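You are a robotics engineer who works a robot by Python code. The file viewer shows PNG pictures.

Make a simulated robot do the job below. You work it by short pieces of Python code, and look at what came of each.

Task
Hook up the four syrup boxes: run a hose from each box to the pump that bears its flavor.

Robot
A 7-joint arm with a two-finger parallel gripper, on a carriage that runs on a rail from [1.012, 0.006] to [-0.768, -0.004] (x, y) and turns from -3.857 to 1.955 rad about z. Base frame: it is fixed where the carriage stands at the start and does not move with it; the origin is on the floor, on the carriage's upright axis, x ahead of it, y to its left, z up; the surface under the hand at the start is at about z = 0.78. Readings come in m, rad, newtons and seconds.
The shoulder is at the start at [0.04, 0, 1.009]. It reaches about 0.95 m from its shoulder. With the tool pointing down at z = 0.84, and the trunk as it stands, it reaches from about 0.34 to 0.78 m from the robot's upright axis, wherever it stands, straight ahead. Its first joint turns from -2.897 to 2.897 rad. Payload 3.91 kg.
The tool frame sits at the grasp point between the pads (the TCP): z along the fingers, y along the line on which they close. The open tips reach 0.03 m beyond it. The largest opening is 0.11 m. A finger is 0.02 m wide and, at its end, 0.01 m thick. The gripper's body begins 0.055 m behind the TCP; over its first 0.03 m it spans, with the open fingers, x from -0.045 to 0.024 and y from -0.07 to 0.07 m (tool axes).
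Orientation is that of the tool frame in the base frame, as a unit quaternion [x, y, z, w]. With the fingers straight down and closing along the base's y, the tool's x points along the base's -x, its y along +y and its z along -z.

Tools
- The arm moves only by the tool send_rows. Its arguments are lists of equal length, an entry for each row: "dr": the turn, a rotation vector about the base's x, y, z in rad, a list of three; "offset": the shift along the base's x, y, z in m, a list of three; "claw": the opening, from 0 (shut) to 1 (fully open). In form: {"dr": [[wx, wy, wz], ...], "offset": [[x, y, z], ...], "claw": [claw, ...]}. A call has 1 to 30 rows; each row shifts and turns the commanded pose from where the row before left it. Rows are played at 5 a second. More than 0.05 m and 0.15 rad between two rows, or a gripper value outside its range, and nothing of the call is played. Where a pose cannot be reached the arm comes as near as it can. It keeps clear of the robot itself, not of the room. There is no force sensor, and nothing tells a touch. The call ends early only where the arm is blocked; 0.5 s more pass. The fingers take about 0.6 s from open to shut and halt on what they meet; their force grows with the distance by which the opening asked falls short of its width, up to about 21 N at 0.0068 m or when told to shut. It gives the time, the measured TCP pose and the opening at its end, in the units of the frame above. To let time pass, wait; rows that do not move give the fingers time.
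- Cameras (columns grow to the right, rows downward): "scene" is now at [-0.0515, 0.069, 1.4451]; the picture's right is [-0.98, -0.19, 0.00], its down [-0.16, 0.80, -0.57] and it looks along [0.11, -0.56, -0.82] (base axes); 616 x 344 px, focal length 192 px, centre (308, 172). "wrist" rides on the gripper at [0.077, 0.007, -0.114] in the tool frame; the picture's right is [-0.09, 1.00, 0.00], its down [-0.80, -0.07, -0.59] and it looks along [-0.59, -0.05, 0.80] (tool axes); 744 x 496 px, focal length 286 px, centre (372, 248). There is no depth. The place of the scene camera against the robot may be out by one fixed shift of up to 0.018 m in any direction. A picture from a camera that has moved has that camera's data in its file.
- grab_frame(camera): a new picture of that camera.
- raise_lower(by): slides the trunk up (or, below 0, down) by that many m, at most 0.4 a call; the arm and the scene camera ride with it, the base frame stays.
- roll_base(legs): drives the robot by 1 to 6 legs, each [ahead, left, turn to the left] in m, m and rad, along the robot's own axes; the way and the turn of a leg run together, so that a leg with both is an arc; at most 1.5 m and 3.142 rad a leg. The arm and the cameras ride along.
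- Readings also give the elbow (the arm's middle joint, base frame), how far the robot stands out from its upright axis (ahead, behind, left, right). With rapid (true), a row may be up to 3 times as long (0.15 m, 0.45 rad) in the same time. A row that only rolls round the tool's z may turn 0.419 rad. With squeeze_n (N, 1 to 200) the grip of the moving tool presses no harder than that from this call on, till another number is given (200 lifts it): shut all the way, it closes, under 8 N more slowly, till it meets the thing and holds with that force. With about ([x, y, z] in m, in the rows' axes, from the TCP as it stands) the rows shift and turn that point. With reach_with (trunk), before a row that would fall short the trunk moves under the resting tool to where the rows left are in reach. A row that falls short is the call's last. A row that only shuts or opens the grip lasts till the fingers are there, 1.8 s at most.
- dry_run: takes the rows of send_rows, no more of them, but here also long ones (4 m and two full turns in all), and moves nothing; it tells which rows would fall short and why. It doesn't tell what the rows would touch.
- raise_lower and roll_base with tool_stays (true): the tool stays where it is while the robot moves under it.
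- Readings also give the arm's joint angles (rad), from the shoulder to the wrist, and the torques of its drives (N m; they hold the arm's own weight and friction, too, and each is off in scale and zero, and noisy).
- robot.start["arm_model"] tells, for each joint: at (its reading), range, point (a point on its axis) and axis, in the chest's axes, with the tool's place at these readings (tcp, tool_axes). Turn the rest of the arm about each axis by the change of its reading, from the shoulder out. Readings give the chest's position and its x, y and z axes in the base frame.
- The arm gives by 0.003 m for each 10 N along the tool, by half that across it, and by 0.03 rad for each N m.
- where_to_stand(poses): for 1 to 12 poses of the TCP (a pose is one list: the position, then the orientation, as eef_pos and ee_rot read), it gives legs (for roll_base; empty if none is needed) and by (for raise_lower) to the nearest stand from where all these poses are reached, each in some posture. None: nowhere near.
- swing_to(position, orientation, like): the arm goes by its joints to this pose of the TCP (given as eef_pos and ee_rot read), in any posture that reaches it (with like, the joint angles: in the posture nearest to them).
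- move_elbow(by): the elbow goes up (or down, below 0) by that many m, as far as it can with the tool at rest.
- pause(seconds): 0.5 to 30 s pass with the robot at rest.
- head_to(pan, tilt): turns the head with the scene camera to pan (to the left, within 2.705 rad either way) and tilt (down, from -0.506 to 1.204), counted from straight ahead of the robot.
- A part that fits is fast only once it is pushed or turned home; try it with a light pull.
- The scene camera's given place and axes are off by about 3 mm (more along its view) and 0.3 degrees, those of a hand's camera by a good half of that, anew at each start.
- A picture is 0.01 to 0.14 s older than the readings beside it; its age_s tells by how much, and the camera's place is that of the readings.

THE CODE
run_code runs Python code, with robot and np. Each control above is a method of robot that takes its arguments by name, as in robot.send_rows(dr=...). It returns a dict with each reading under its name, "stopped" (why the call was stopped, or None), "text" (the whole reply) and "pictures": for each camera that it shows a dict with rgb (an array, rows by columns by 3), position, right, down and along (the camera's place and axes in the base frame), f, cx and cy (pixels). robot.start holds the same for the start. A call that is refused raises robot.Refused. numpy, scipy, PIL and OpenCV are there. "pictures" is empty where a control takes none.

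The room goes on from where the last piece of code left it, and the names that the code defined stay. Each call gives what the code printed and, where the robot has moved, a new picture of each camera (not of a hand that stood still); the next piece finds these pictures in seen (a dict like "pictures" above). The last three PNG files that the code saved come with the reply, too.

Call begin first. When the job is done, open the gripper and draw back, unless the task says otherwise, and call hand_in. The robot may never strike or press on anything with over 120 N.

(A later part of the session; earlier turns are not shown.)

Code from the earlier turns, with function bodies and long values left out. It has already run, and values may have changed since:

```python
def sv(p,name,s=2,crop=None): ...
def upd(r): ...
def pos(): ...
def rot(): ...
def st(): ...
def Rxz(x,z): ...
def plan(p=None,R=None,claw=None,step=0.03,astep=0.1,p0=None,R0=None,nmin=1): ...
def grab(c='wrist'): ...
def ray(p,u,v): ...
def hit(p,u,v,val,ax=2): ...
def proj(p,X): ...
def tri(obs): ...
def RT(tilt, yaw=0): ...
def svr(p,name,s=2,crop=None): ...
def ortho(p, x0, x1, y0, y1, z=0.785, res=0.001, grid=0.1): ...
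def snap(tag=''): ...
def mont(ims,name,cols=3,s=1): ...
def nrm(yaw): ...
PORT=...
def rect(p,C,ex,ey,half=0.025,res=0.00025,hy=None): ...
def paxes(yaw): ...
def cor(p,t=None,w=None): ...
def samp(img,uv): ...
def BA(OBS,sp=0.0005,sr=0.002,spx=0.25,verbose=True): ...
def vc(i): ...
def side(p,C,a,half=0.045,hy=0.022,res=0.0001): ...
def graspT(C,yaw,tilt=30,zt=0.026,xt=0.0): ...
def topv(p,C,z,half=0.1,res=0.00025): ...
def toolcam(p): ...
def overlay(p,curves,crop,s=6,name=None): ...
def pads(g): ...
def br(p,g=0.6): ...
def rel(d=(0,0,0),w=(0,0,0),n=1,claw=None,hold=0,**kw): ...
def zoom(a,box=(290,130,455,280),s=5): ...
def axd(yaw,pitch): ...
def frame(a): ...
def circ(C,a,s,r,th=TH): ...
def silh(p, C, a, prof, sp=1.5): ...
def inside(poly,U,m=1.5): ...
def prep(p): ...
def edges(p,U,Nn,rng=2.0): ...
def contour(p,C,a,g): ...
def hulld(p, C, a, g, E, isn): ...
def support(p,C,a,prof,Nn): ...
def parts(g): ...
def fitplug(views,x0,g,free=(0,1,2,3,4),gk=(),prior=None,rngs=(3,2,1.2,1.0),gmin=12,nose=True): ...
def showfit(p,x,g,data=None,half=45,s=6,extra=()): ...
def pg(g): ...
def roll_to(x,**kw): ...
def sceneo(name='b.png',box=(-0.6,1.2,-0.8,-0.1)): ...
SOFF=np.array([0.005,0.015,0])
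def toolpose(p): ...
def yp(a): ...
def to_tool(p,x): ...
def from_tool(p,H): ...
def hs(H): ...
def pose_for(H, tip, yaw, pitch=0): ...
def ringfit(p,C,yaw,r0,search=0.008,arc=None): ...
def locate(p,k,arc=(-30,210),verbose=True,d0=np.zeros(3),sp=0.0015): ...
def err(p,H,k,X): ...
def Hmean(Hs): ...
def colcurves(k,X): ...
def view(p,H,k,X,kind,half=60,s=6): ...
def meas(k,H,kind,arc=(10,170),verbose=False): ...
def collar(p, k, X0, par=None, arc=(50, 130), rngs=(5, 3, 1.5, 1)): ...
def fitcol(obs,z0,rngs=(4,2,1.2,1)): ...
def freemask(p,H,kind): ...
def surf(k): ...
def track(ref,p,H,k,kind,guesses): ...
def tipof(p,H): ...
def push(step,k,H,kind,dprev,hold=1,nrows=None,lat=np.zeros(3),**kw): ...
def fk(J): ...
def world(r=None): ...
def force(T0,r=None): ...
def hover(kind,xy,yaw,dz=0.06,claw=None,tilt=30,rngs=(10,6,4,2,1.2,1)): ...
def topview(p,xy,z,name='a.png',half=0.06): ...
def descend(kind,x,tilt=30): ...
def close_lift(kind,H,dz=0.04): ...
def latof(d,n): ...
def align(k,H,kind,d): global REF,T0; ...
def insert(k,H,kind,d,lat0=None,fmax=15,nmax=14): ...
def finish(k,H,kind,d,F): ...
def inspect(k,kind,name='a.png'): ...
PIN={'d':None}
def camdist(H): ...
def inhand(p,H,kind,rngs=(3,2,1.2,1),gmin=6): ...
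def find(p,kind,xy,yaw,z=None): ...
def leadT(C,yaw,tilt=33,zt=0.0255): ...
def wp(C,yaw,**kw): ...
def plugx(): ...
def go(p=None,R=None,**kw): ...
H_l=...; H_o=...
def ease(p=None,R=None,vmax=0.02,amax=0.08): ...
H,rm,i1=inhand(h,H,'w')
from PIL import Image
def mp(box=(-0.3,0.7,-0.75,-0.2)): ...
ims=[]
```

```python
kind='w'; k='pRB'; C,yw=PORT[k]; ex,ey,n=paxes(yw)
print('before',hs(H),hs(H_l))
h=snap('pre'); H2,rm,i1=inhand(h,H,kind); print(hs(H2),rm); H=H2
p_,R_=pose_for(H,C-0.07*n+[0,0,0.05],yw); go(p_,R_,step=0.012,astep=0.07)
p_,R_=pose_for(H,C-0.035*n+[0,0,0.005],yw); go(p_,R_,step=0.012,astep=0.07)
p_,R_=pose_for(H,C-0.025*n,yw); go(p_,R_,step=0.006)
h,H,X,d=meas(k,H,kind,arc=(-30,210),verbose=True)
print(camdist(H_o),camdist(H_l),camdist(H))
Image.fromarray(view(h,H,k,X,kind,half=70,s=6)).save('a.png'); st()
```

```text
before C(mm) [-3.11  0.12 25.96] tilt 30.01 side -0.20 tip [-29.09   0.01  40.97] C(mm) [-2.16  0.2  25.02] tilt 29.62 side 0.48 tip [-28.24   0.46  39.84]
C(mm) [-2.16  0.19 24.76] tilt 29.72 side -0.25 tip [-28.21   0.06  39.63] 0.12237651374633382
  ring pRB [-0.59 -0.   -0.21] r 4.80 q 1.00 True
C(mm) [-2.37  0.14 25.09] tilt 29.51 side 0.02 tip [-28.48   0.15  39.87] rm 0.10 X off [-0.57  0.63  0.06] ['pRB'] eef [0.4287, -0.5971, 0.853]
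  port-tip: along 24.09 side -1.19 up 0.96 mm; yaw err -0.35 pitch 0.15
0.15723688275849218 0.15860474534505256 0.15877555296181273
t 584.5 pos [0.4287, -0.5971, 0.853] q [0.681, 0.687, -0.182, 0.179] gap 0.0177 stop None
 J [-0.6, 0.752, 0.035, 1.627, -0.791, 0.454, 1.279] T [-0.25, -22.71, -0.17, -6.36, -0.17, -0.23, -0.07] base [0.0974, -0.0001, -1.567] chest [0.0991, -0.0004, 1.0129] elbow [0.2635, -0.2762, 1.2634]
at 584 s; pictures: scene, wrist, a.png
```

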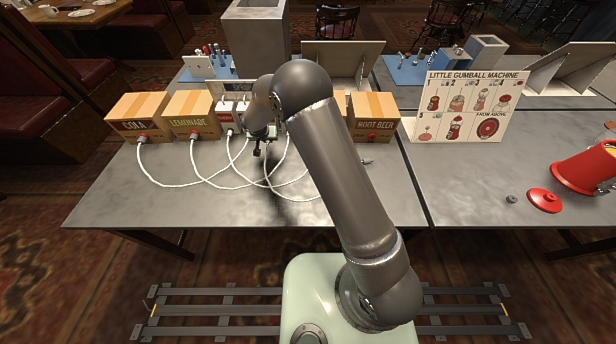

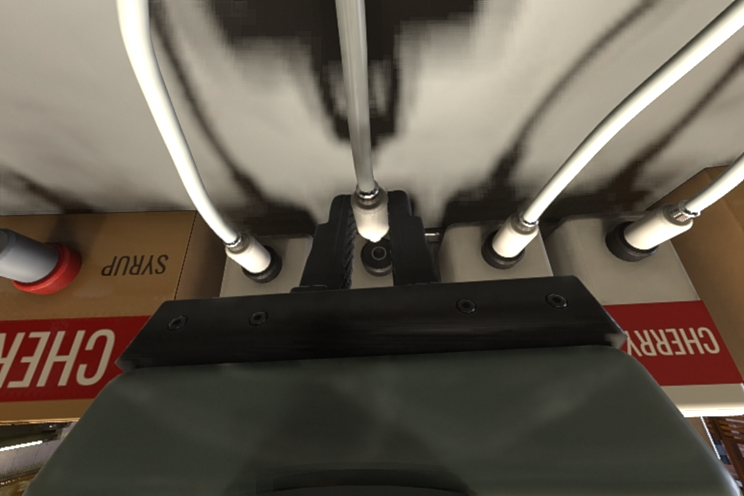

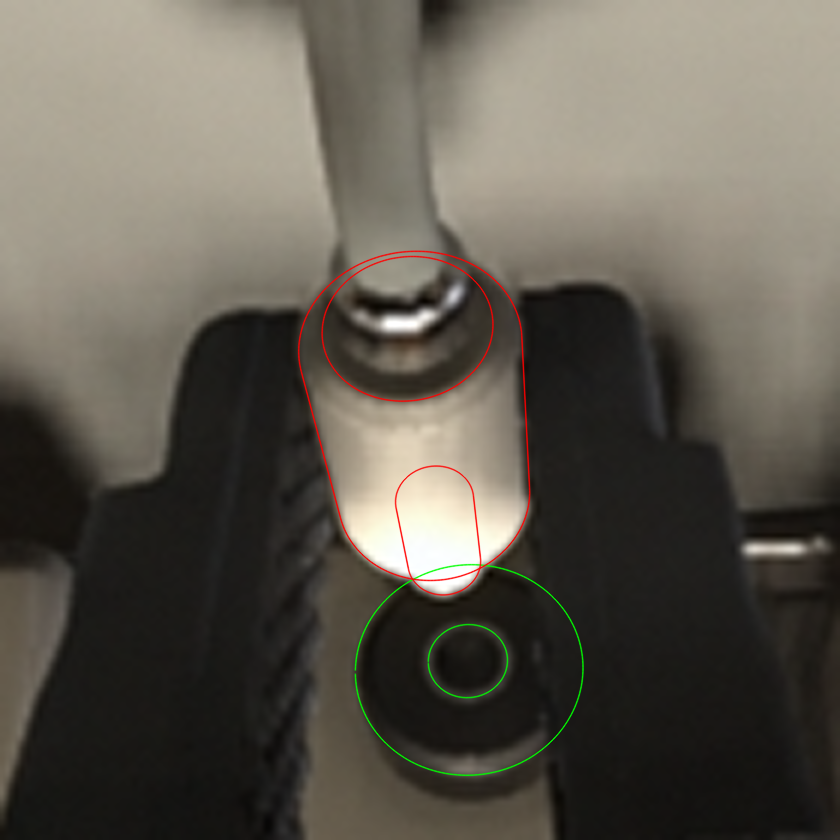

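```python
PIN['d']=np.mean([camdist(H_l),camdist(H)])
h,H,X,d=align(k,H,kind,d)
```

```text
C(mm) [-2.28  0.16 25.04] tilt 29.66 side 0.00 tip [-28.35   0.16  39.89] rm 0.11 X off [-1.1   1.62  0.71] ['pRB'] eef [0.4305, -0.6059, 0.853]
  port-tip: along 15.40 side 0.19 up 0.44 mm; yaw err -0.40 pitch -0.09
step 10.4 C(mm) [-2.27  0.14 25.05] tilt 29.69 side -0.01 tip [-28.33   0.14  39.91] rm 0.10 [0.03] eef [0.4302, -0.6172, 0.8541] T [0.14, -24.15, 0.58, -6.35, -0.11, -0.26, -0.1] Xoff [0.7 1.9 1. ]
  port-tip: along 3.64 side -0.83 up -0.00 mm; yaw err -0.27 pitch -0.03
step 1.1 C(mm) [-2.29  0.16 25.04] tilt 29.69 side -0.10 tip [-28.35   0.1   39.9 ] rm 0.11 [0.02] eef [0.4304, -0.6178, 0.8539] T [0.48, -24.07, 0.71, -6.3, -0.08, -0.25, -0.11] Xoff [0.5 2.1 1.4]
  port-tip: along 2.44 side 0.45 up -0.00 mm; yaw err -0.24 pitch -0.07
step 0.0 C(mm) [-2.28  0.16 25.04] tilt 29.65 side -0.09 tip [-28.35   0.11  39.88] rm 0.12 [0.02] eef [0.4304, -0.6176, 0.8538] T [0.12, -24.39, 0.42, -6.19, -0.12, -0.19, -0.1] Xoff [0.6 1.9 1.3]
  port-tip: along 2.77 side 0.37 up -0.00 mm; yaw err -0.26 pitch -0.04
at 588 s; pictures: scene, wrist, a.png
```

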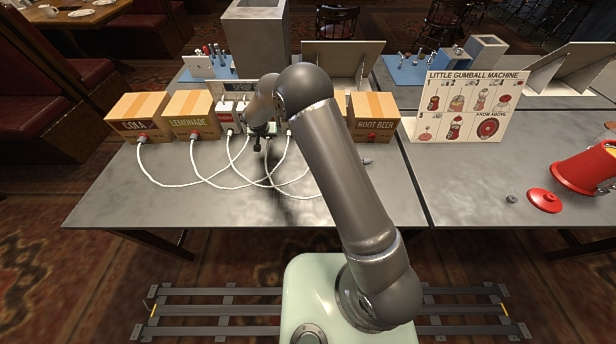

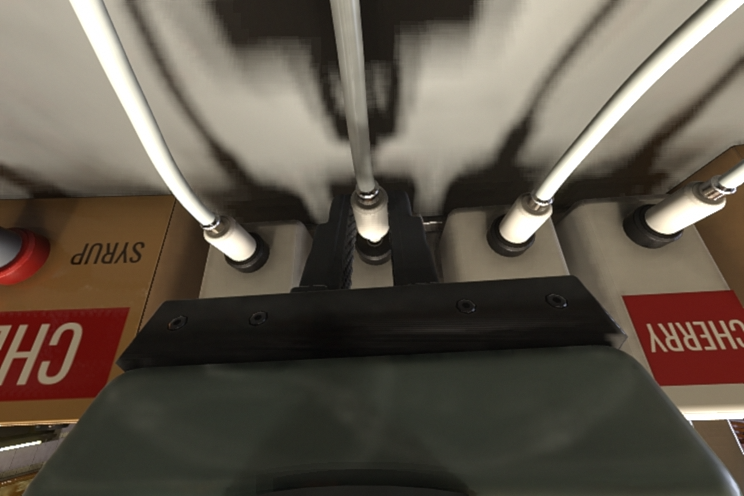

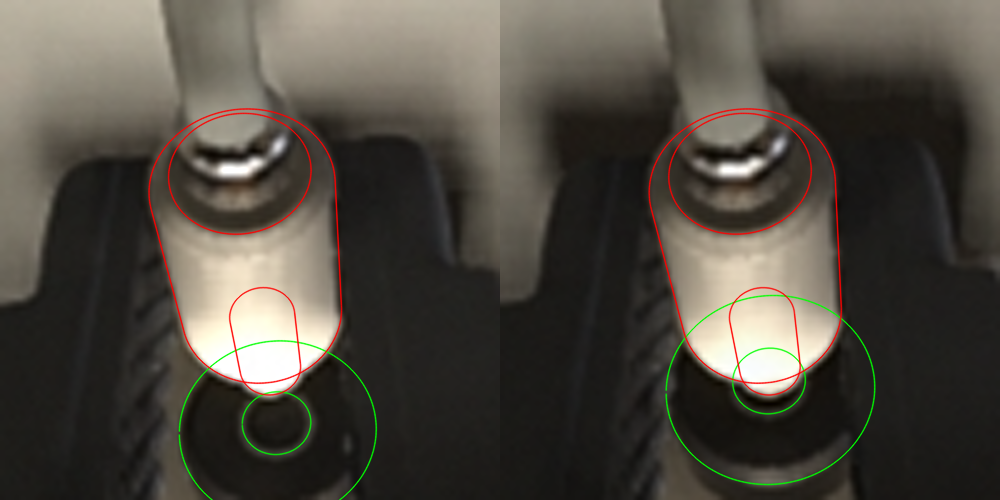

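```python
h,H,X,d,F=insert(k,H,kind,d,lat0=latof(d,n)*0.5+np.array([0,0,-0.0002]))
```

```text
step 2.5 C(mm) [-2.24  0.16 25.07] tilt 29.85 side -0.07 tip [-28.26   0.12  40.  ] rm 0.11 [0.03] eef [0.4296, -0.621, 0.8535] T [0.37, -23.97, 0.54, -6.41, -0.1, -0.2, -0.12] Xoff [-0.6  1.7  0.4]
  port-tip: along -0.49 side -0.19 up 0.20 mm; yaw err -0.21 pitch -0.24
   F [-0.2  0.1  0.3] along -0.1
step 2.5 C(mm) [-2.25  0.15 25.06] tilt 29.82 side -0.15 tip [-28.28   0.07  39.98] rm 0.12 [0.03] eef [0.4312, -0.6217, 0.8541] T [0.37, -23.9, 0.63, -6.52, -0.09, -0.2, -0.13] Xoff [1.1 2.9 0.3]
  port-tip: along -2.07 side -0.32 up 0.20 mm; yaw err -0.19 pitch -0.18
   F [-0.1  0.1  0.3] along -0.1
step 2.5 C(mm) [-2.11  0.14 25.14] tilt 30.42 side -0.08 tip [-27.98   0.1   40.33] rm 0.13 [0.02] eef [0.4304, -0.6241, 0.8537] T [0.22, -24.49, 0.27, -6.49, -0.2, -0.33, -0.07] Xoff [-0.8 -0.1  1.1]
  port-tip: along -2.82 side -0.02 up 0.20 mm; yaw err -0.27 pitch -0.74
   F [ 0.  -0.2  0.7] along 0.2
step 2.5 C(mm) [-2.26  0.14 25.06] tilt 29.74 side -0.16 tip [-28.31   0.05  39.94] rm 0.11 [0.03] eef [0.4299, -0.6262, 0.8529] T [1.0, -24.6, 0.4, -7.53, -0.25, -0.49, -0.17] Xoff [ 0.9  0.2 -0.5]
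  port-tip: along -5.32 side -0.21 up 0.20 mm; yaw err -0.13 pitch -0.30
   F [ 0.4 -2.1  0.7] along 2.1
step 2.5 C(mm) [-2.28  0.13 25.04] tilt 29.63 side -0.20 tip [-28.36   0.02  39.87] rm 0.12 [0.02] eef [0.4307, -0.6278, 0.8536] T [1.18, -25.15, -0.4, -7.83, -0.47, -0.76, -0.11] Xoff [0.1 1.8 0.7]
  port-tip: along -7.09 side -0.23 up 0.20 mm; yaw err -0.11 pitch -0.17
   F [ 0.7 -3.9  0.6] along 3.9
step 2.5 C(mm) [-2.29  0.12 25.04] tilt 29.57 side -0.13 tip [-28.38   0.06  39.84] rm 0.11 [0.02] eef [0.4308, -0.6317, 0.854] T [1.48, -24.74, -0.12, -7.45, -0.33, -0.49, -0.14] Xoff [0.1 2.4 1.2]
  port-tip: along -10.16 side -0.19 up 0.20 mm; yaw err -0.14 pitch -0.07
   F [-0.  -2.8  0.5] along 2.8
step 2.5 C(mm) [-2.27  0.12 25.05] tilt 29.66 side -0.18 tip [-28.33   0.03  39.9 ] rm 0.13 [0.03] eef [0.4314, -0.6309, 0.8526] T [2.4, -24.56, -0.68, -8.58, -0.53, -0.76, -0.15] Xoff [-0.   1.1  0.1]
  port-tip: along -10.60 side -0.17 up 0.20 mm; yaw err -0.04 pitch -0.27
   F [ 0.4 -6.1 -0.2] along 6.1
step 2.5 C(mm) [-2.26  0.13 25.06] tilt 29.70 side -0.25 tip [-28.31   0.    39.92] rm 0.11 [0.03] eef [0.4301, -0.6341, 0.8542] T [3.17, -25.39, -1.36, -9.85, -0.86, -1.21, -0.17] Xoff [0.5 1.9 0.2]
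  port-tip: along -11.73 side -0.16 up 0.20 mm; yaw err 0.06 pitch -0.64
   F [ 1.  -9.5 -0.1] along 9.5
step 2.5 C(mm) [-2.26  0.12 25.05] tilt 29.68 side -0.28 tip [-28.33  -0.03  39.91] rm 0.13 [0.03] eef [0.4316, -0.637, 0.853] T [2.15, -25.61, -1.59, -9.71, -0.94, -1.22, -0.08] Xoff [-0.8  1.3  0.4]
  port-tip: along -15.10 side -0.13 up 0.20 mm; yaw err -0.03 pitch -0.58
   F [ 1.2 -8.7  0.5] along 8.7
step 2.5 C(mm) [-2.27  0.1  25.05] tilt 29.66 side -0.21 tip [-28.34  -0.01  39.89] rm 0.13 [0.04] eef [0.4301, -0.6389, 0.8536] T [2.9, -26.68, -1.89, -10.25, -1.07, -1.58, -0.13] Xoff [0.4 2.2 1.7]
  port-tip: along -16.22 side -0.12 up 0.20 mm; yaw err 0.05 pitch -0.60
   F [  1.6 -10.7   0.8] along 10.7
step 2.5 C(mm) [-2.27  0.1  25.05] tilt 29.45 side -0.26 tip [-28.4   -0.04  39.79] rm 0.12 [0.04] eef [0.4302, -0.639, 0.8537] T [4.37, -27.18, -2.58, -12.1, -1.41, -2.04, -0.13] Xoff [1.2 1.5 0.9]
  port-tip: along -16.23 side -0.07 up 0.20 mm; yaw err -0.09 pitch -0.67
   F [  2.1 -15.2   0.6] along 15.2
at 594 s; pictures: scene, wrist, a.png
```

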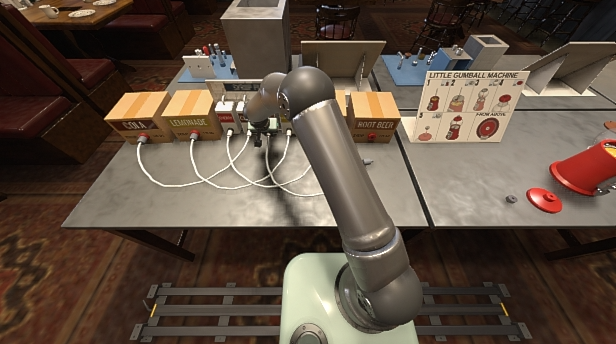

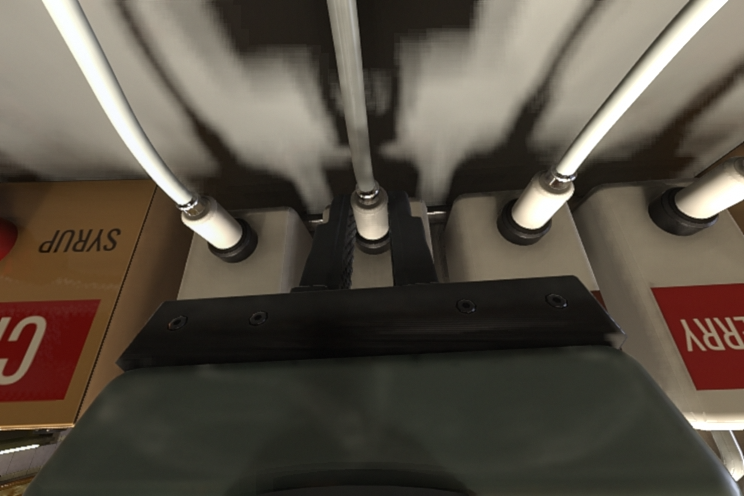

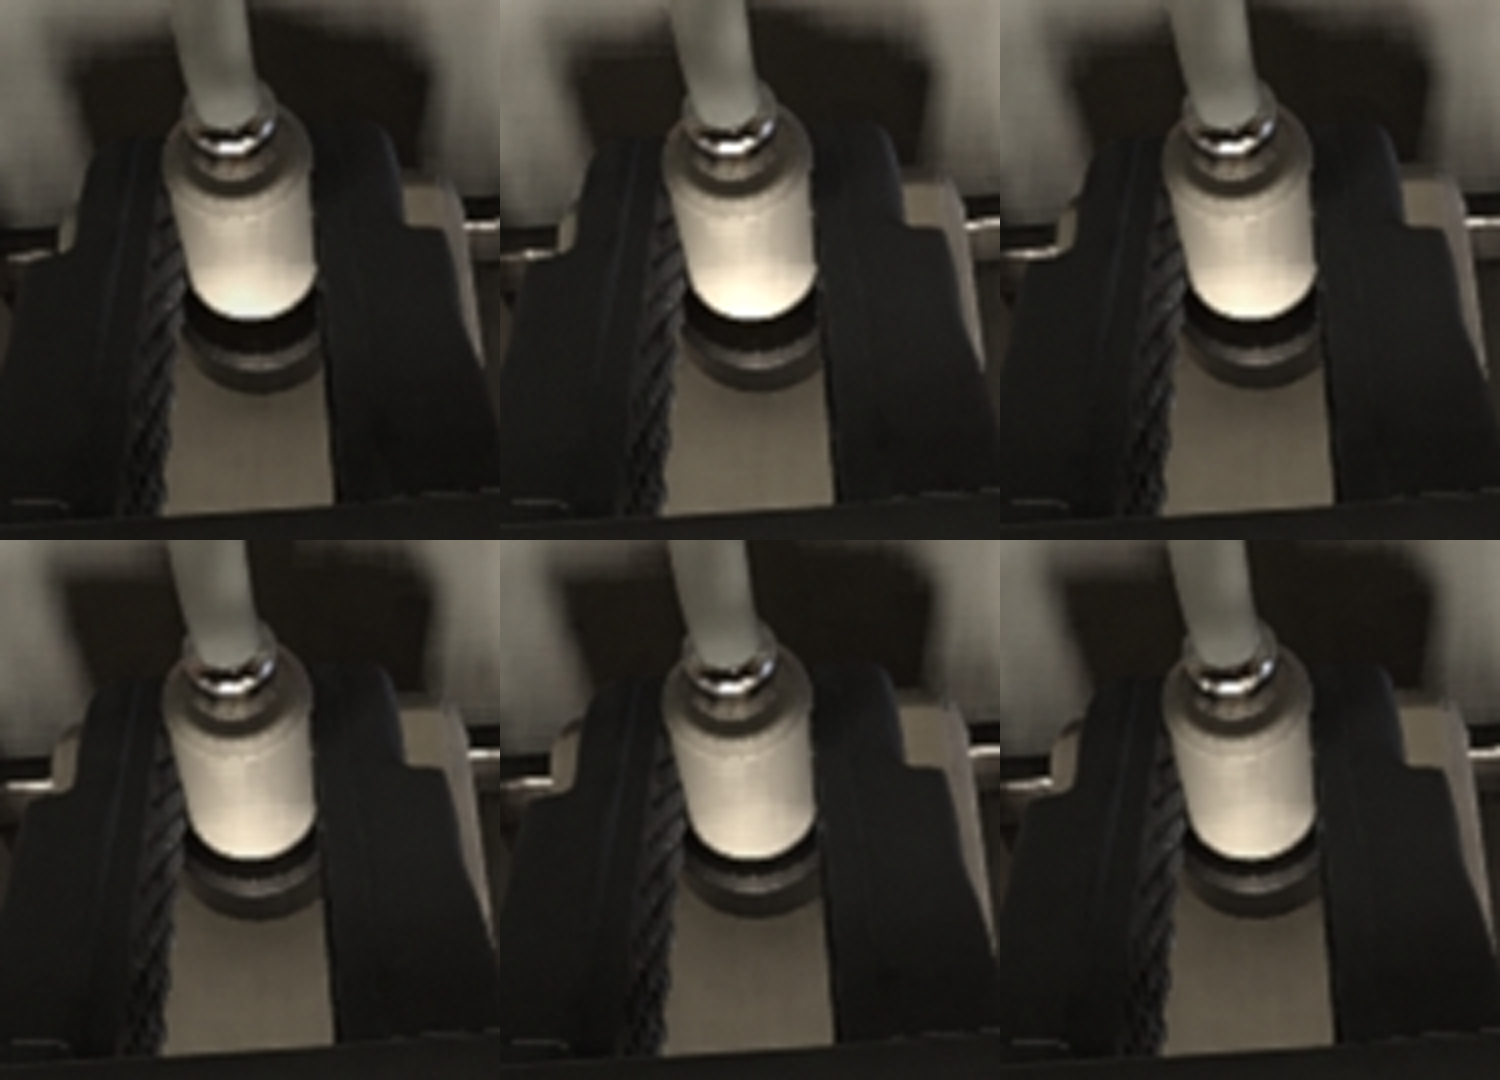

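```python
ok,H,d=finish(k,H,kind,d,F); PIN['d']=None
print(ok)
if ok:
    go([0.40,-0.59,0.95],RT(5,30),claw=0.8); inspect(k,kind,'c.png'); st()
```

```text
step -6.3 C(mm) [-2.28  0.11 25.04] tilt 29.39 side -0.30 tip [-28.42  -0.04  39.76] rm 0.14 [0.04] eef [0.4301, -0.6388, 0.8534] T [0.71, -25.7, -0.28, -7.23, -0.39, -0.49, -0.1] Xoff [0.5 1.3 1.4]
  port-tip: along -16.59 side -0.15 up 0.20 mm; yaw err 0.05 pitch -0.03
   F [-0.1 -1.5  1.9]
step -1.5 C(mm) [-2.28  0.1  25.04] tilt 29.39 side -0.22 tip [-28.42  -0.01  39.76] rm 0.13 [0.04] eef [0.4301, -0.6387, 0.8533] T [0.39, -24.58, 0.34, -6.89, -0.18, -0.27, -0.12] Xoff [-0.1  1.4  1.4]
  port-tip: along -16.64 side -0.14 up 0.20 mm; yaw err -0.05 pitch 0.12
   F [-0.2 -0.2  1.2]
step -1.5 C(mm) [-2.28  0.12 25.04] tilt 29.47 side -0.24 tip [-28.4   -0.01  39.8 ] rm 0.13 [0.04] eef [0.4306, -0.6378, 0.8526] T [-0.56, -23.76, 1.99, -5.22, 0.28, 0.3, -0.12] Xoff [-0.7  0.9  0.6]
  port-tip: along -16.72 side -0.14 up 0.20 mm; yaw err -0.10 pitch 0.44
   F [-0.9  5.1  1.5]
held True moved -0.49 mm
step 5.9 C(mm) [-2.29  0.1  25.03] tilt 29.27 side -0.27 tip [-28.46  -0.04  39.7 ] rm 0.12 [0.04] eef [0.4308, -0.6381, 0.8531] T [2.02, -26.01, -0.74, -9.11, -0.81, -1.35, -0.13] Xoff [-0.   0.7  0.2]
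  port-tip: along -16.71 side -0.13 up 0.20 mm; yaw err 0.01 pitch -0.05
   F [ 1.7 -7.8  0.4]
step -2.8 C(mm) [-2.28  0.11 25.04] tilt 29.43 side -0.30 tip [-28.41  -0.05  39.78] rm 0.14 [0.04] eef [0.4307, -0.638, 0.8529] T [1.08, -24.77, 0.28, -7.64, -0.34, -0.54, -0.18] Xoff [-0.   2.3 -0.3]
  port-tip: along -16.63 side -0.18 up 0.20 mm; yaw err 0.12 pitch 0.11
   F [ 0.4 -2.4  0.8]
True
seated offset [-0.3227  3.028   4.1009  0.4174 -0.0365] 0.010860069801346343
t 601.1 pos [0.4008, -0.5903, 0.95] q [0.499, 0.865, -0.021, 0.035] gap 0.088 stop None
 J [-0.173, 0.75, 0.543, 1.335, -0.415, 1.082, 0.239] T [0.19, -23.08, 4.06, -6.58, 0.2, -0.02, -0.13] base [0.0974, -0.0001, -1.567] chest [0.098, 0.0006, 1.0105] elbow [0.1655, -0.3135, 1.2631]
at 601 s; pictures: scene, wrist, c.png
```

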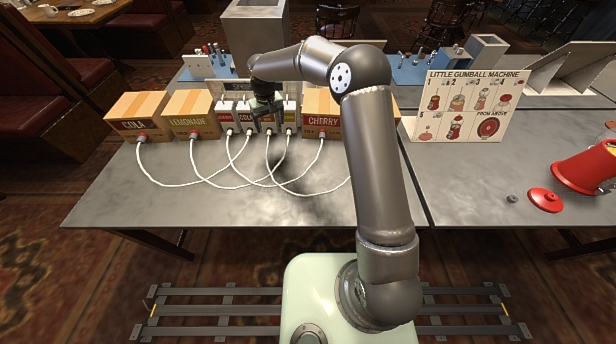

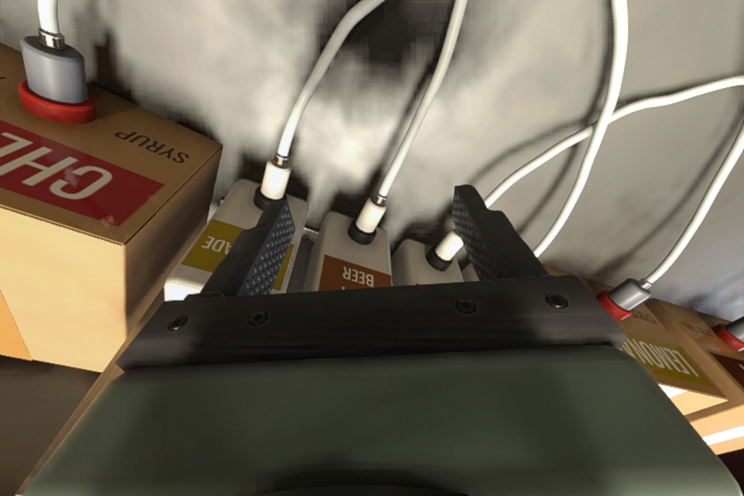

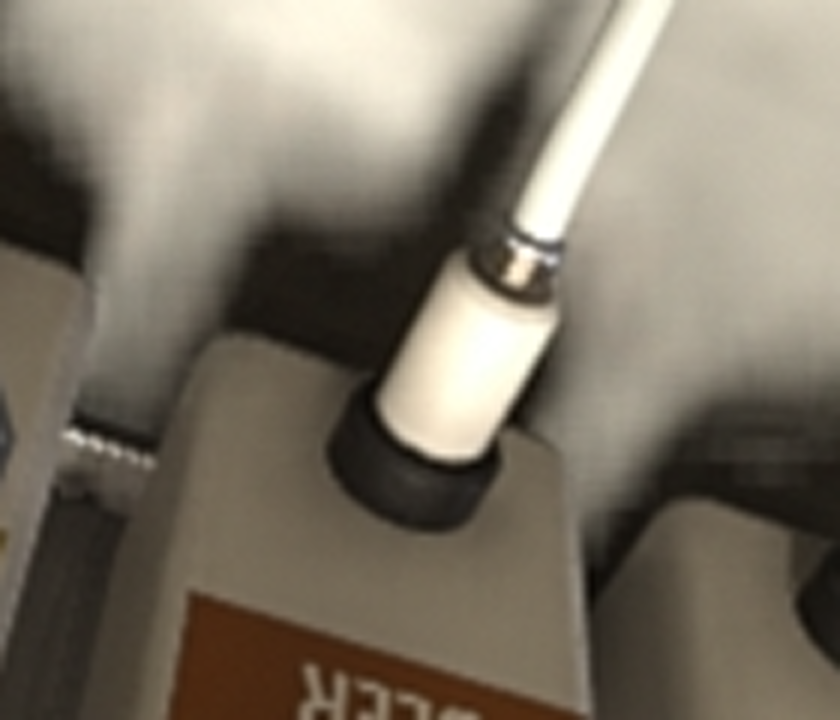

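```python
go([0.38,-0.48,1.0],RT(20,0))
r=roll_to(0.36,tool_stays=False) if False else None
go([0.15,-0.47,1.0],RT(15,-30)); st()
r=roll_to(0.36,tool_stays=True); st()
s=sceneo('b.png',box=(-0.3,0.9,-0.8,-0.1))
```

```text
t 604.7 pos [0.148, -0.4674, 1.0012] q [0.859, 0.495, -0.115, 0.063] gap 0.088 stop None
 J [-0.042, 0.112, 0.166, 2.1, -0.29, 0.759, 0.927] T [-0.12, -11.68, 0.53, -6.81, -0.11, -0.09, -0.07] base [0.0974, -0.0001, -1.567] chest [0.0981, 0.0008, 1.0105] elbow [0.1083, -0.1179, 1.3834]
t 610.5 pos [0.1469, -0.4686, 1.0005] q [0.859, 0.496, -0.115, 0.063] gap 0.088 stop None
 J [0.45, 0.195, 0.002, 1.99, -0.044, 0.693, 0.108] T [0.43, -13.83, 0.06, -6.84, 0.15, -0.22, -0.14] base [0.3579, 0.0021, -1.571] chest [0.3595, 0.0011, 1.0085] elbow [0.3128, -0.1387, 1.3751]
at 610 s; pictures: scene, wrist, b.png
```

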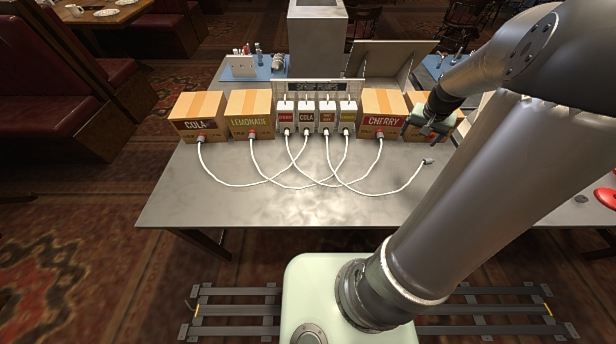

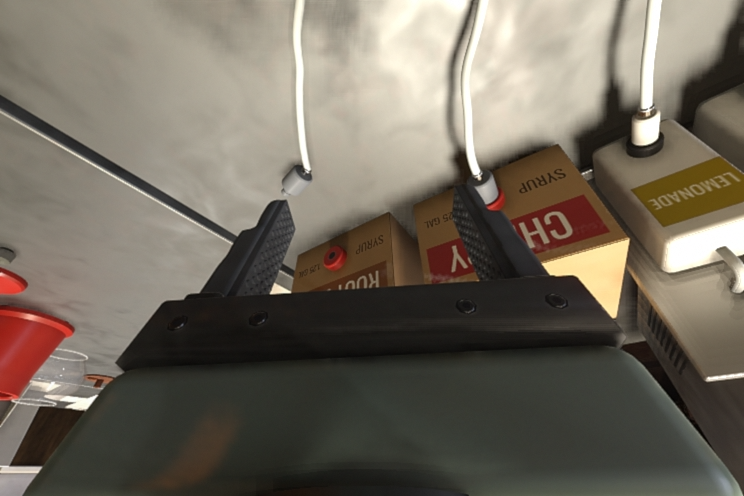

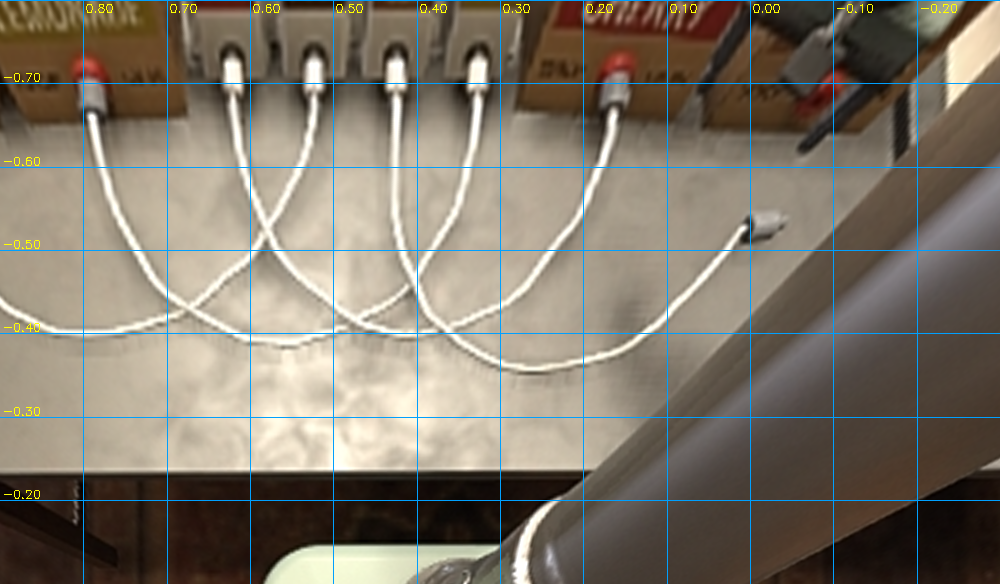

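```python
kind='g'; xy=[-0.013,-0.526]; yaw=-75
go([0.03,-0.50,0.97],RT(30,-75),step=0.02,astep=0.1); st()
p=hover(kind,xy,yaw); topview(p,xy,0.7958); st()
```

```text
t 612.7 pos [0.0299, -0.4989, 0.9704] q [0.958, 0.123, -0.258, 0.033] gap 0.088 stop None
 J [0.175, 0.442, -0.394, 1.827, -0.396, 0.565, 1.114] T [-0.43, -18.19, -1.9, -6.28, -0.21, -0.37, -0.08] base [0.3579, 0.0021, -1.571] chest [0.3595, 0.0012, 1.0085] elbow [0.3141, -0.2275, 1.3387]
t 613.9 pos [0.0, -0.5222, 0.8774] q [0.957, 0.128, -0.257, 0.033] gap 0.0452 stop None
 J [0.234, 0.665, -0.382, 1.765, -0.367, 0.398, 1.122] T [-0.18, -21.08, -2.5, -5.54, -0.13, -0.34, -0.12] base [0.358, 0.0021, -1.571] chest [0.3596, 0.0013, 1.0085] elbow [0.2867, -0.2901, 1.287]
at 614 s; pictures: scene, wrist, a.png
```

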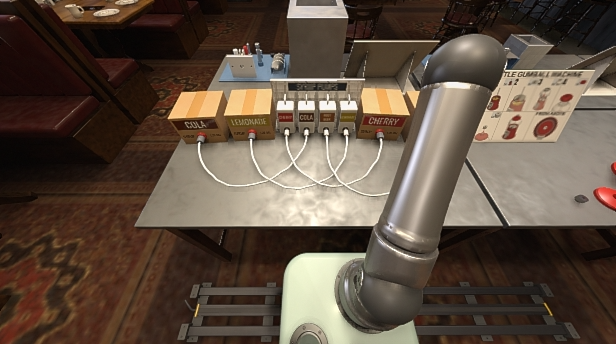

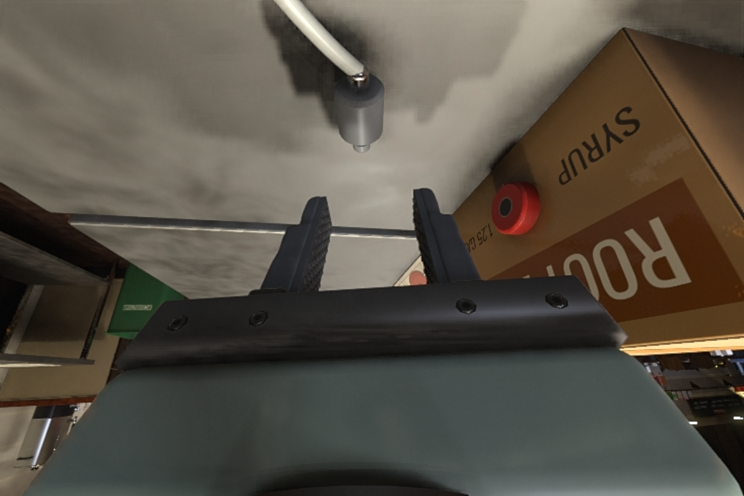

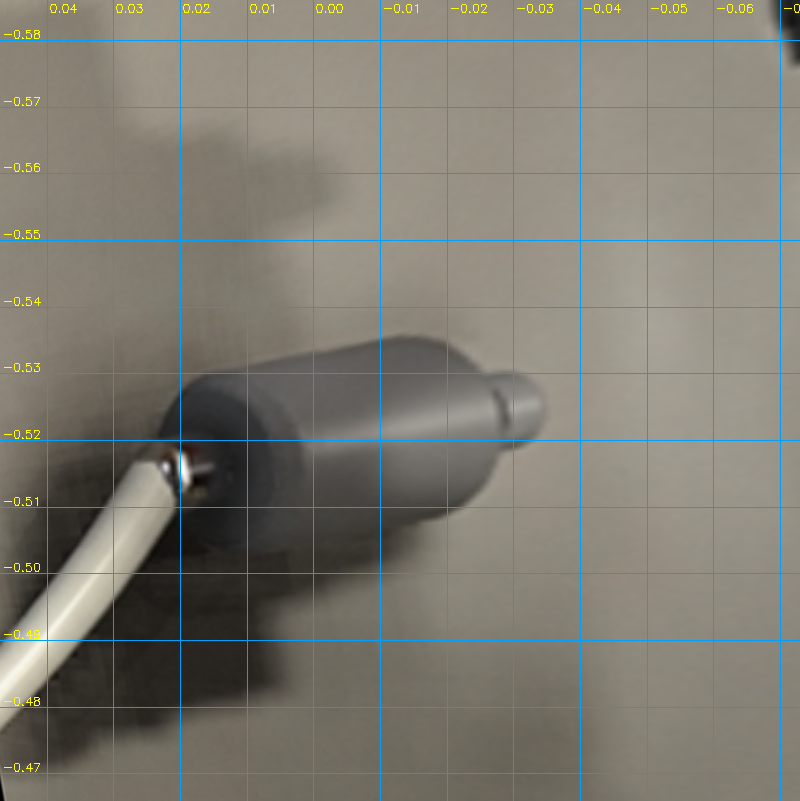

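```python
x,i0=find(p,kind,[0.0,-0.519],-78)
assert np.hypot(x[0]-0.0,x[1]+0.519)<0.005 and abs(x[3]+78)<8
H,i1=descend(kind,x); H_o=H
mont([i0,i1],'a.png',2); st()
```

```text
found [ -0.0001  -0.5189   0.7953 -78.9836   0.    ] [  0.0001  -0.5189   0.7955 -78.9578   0.7299] rm 0.07
open C(mm) [-0.81  0.7  26.22] tilt 30.60 side -0.36 tip [-26.63   0.51  41.49] rm 0.04
adjust [-0.4086 -0.8087 -2.7978]
open C(mm) [-2.37 -0.35 25.22] tilt 28.72 side -0.14 tip [-28.68  -0.42  39.63] rm 0.08
t 616.1 pos [0.0128, -0.517, 0.8152] q [0.961, 0.094, -0.258, 0.025] gap 0.0452 stop None
 J [0.154, 0.792, -0.454, 1.791, -0.339, 0.309, 1.253] T [-0.15, -21.45, -3.63, -4.63, -0.05, -0.29, -0.11] base [0.358, 0.0021, -1.571] chest [0.3596, 0.0012, 1.0085] elbow [0.2976, -0.3274, 1.2517]
at 616 s; pictures: scene, wrist, a.png
```

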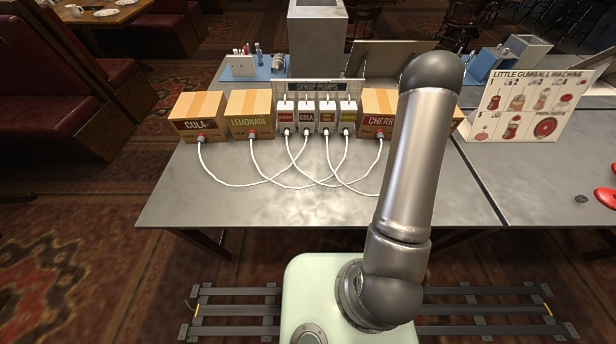

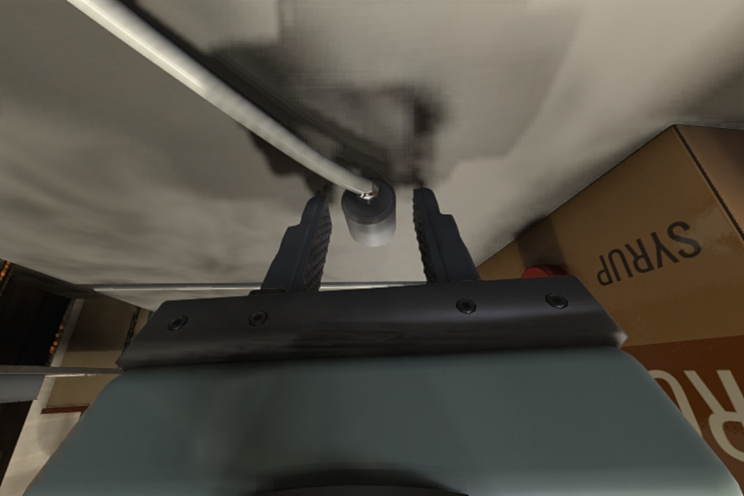

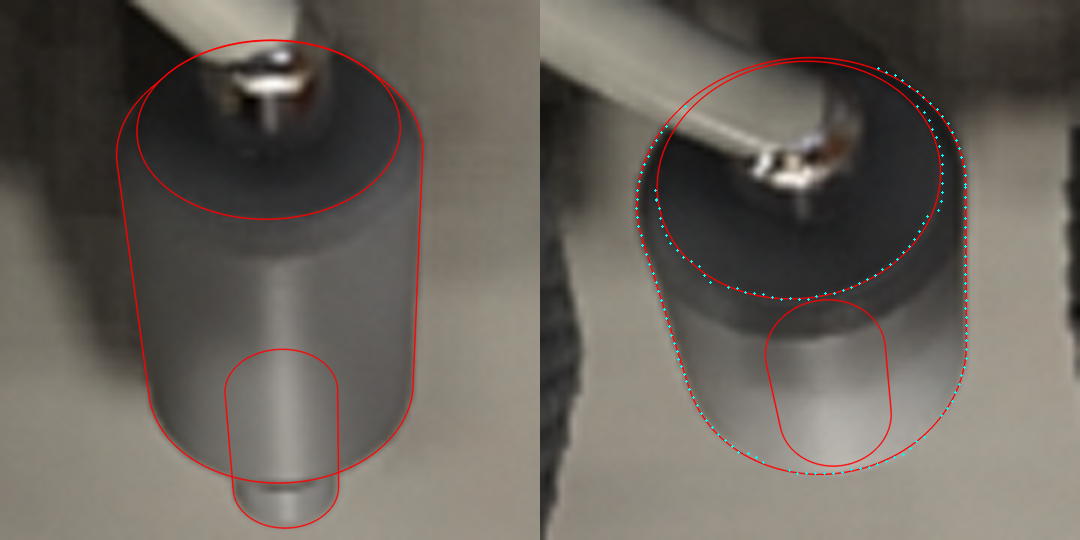

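```python
H,ii=close_lift(kind,H); H_l=H
mont(ii,'a.png',2); print(camdist(H_o),camdist(H_l)); st()
```

```text
shut C(mm) [-1.58  0.01 23.62] tilt 30.79 side 0.13 tip [-27.35   0.08  38.98] rm 0.05 gap 0.0265
lift C(mm) [-2.07  0.03 24.32] tilt 30.52 side 0.09 tip [-27.92   0.07  39.56] rm 0.06
0.15890750085497687 0.15796541254367383
t 618.4 pos [0.0136, -0.5187, 0.8563] q [0.961, 0.095, -0.258, 0.025] gap 0.0265 stop None
 J [0.175, 0.705, -0.422, 1.791, -0.379, 0.386, 1.248] T [-0.09, -21.44, -3.43, -5.71, -0.03, -0.13, -0.06] base [0.358, 0.0021, -1.571] chest [0.3596, 0.001, 1.0088] elbow [0.2996, -0.3048, 1.2777]
at 618 s; pictures: scene, wrist, a.png
```

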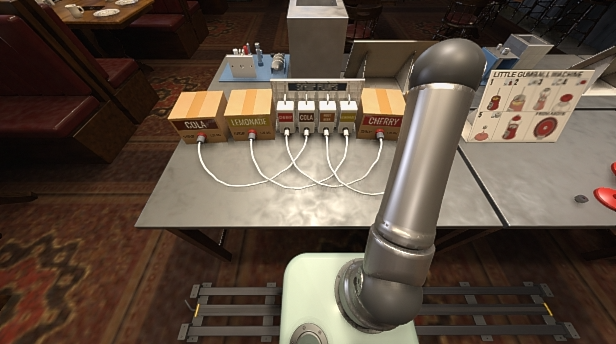

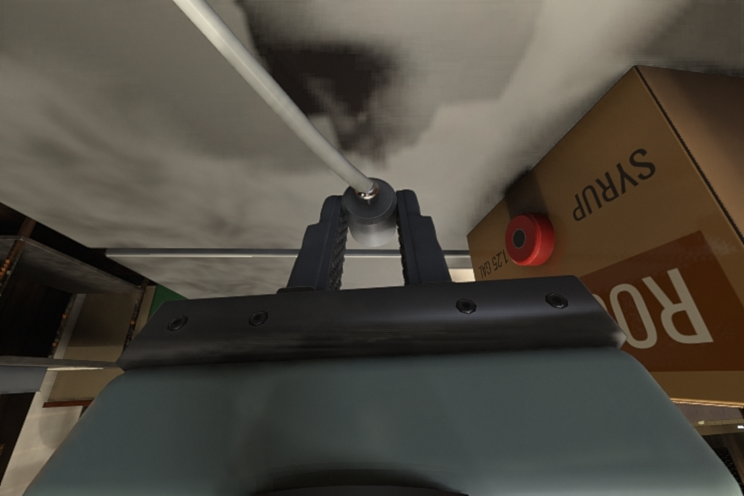

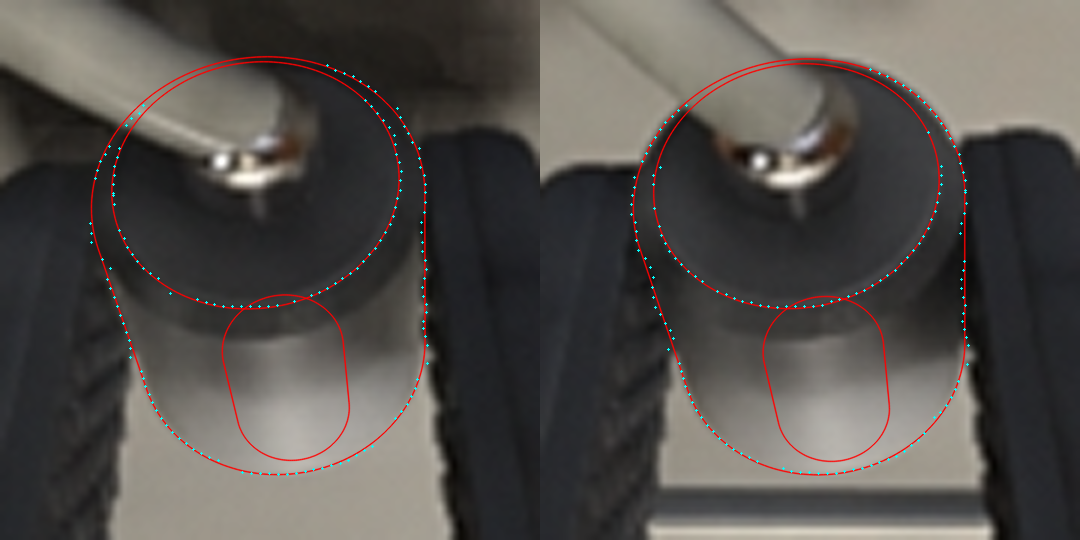

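```python
k='bRB'; C,yw=PORT[k]; ex,ey,n=paxes(yw)
r=roll_to(0.29,tool_stays=True)
p_,R_=pose_for(H,np.array([-0.03,-0.545,0.85]),-40); go(p_,R_,step=0.012,astep=0.07)
p_,R_=pose_for(H,C-0.06*n+[0,0,0.012],yw); go(p_,R_,step=0.012,astep=0.07); st()
p_,R_=pose_for(H,C-0.035*n+[0,0,0.005],yw); go(p_,R_,step=0.012,astep=0.07)
p_,R_=pose_for(H,C-0.025*n,yw); go(p_,R_,step=0.006)
h,H,X,d=meas(k,H,kind,arc=(-30,210),verbose=True)
print(camdist(H_o),camdist(H_l),camdist(H))
Image.fromarray(view(h,H,k,X,kind,half=70,s=6)).save('a.png'); st()
```

```text
t 625.2 pos [-0.034, -0.5269, 0.8641] q [0.691, 0.673, -0.189, 0.184] gap 0.0265 stop None
 J [1.353, 0.82, 0.881, 1.857, -0.777, 0.344, -0.072] T [0.27, -19.86, 6.89, -4.84, 0.15, -0.58, -0.11] base [0.291, 0.0018, -1.572] chest [0.2906, 0.0012, 1.009] elbow [0.0129, -0.1285, 1.2531]
  ring bRB [ 1.45 -0.03 -0.53] r 6.91 q 0.94 True
C(mm) [-1.92  0.06 23.95] tilt 30.02 side -0.23 tip [-27.89  -0.06  38.96] rm 0.08 X off [ 1.48  0.5  -0.31] ['bRB'] eef [-0.0358, -0.5613, 0.8531]
  port-tip: along 24.35 side -1.56 up -1.05 mm; yaw err 0.34 pitch 0.71
0.15890750085497687 0.15796541254367383 0.15756074671006795
t 627.1 pos [-0.0358, -0.5613, 0.8531] q [0.691, 0.673, -0.19, 0.184] gap 0.0265 stop None
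 J [1.255, 0.876, 0.836, 1.758, -0.782, 0.361, -0.052] T [-0.26, -20.84, 6.31, -4.6, 0.03, -0.69, -0.08] base [0.291, 0.0018, -1.572] chest [0.2907, 0.0012, 1.009] elbow [0.0095, -0.1577, 1.2321]
at 627 s; pictures: scene, wrist, a.png
```

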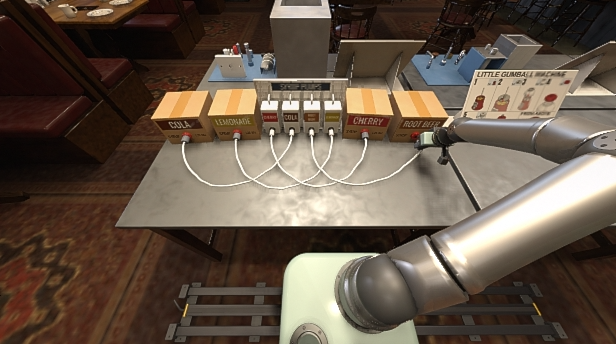

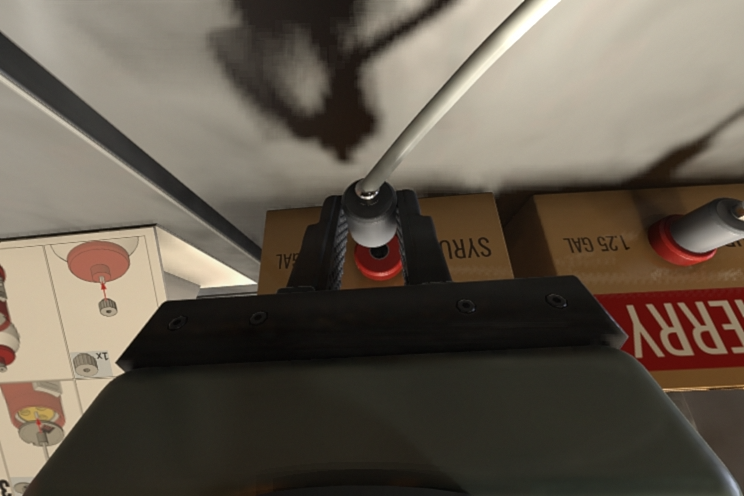

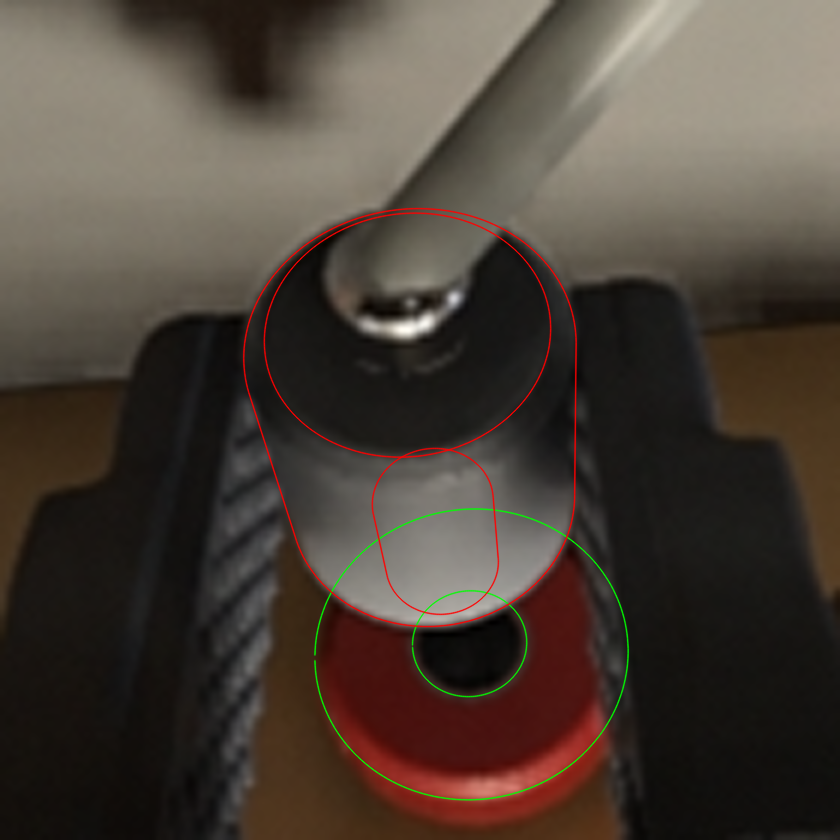

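```python
PIN['d']=np.mean([camdist(H_l),camdist(H)])-0.0002
h,H,X,d=align(k,H,kind,d)
```

```text
C(mm) [-1.94  0.06 23.93] tilt 29.95 side -0.30 tip [-27.93  -0.09  38.91] rm 0.09 X off [ 0.05  0.02 -0.39] ['bRB'] eef [-0.0351, -0.5708, 0.8504]
  port-tip: along 15.85 side 0.24 up 0.87 mm; yaw err 0.47 pitch 0.73
step 10.9 C(mm) [-1.93  0.08 23.94] tilt 29.93 side -0.45 tip [-27.93  -0.16  38.91] rm 0.10 [0.02, 0.02, 0.09] eef [-0.0347, -0.5818, 0.8515] T [-0.18, -22.39, 6.47, -4.88, 0.08, -0.72, -0.06] Xoff [ 0.5  0.8 -0.7]
  port-tip: along 4.33 side -0.24 up -0.17 mm; yaw err 0.63 pitch 0.68
step 1.8 C(mm) [-1.92  0.09 23.95] tilt 30.01 side -0.46 tip [-27.9   -0.15  38.95] rm 0.10 [0.02, 0.02, 0.04] eef [-0.0343, -0.5848, 0.8503] T [-0.14, -21.98, 6.57, -5.01, 0.14, -0.65, -0.07] Xoff [ 0.1 -1.  -0.3]
  port-tip: along 2.39 side -0.18 up 0.17 mm; yaw err 0.59 pitch 0.68
at 630 s; pictures: scene, wrist, a.png
```

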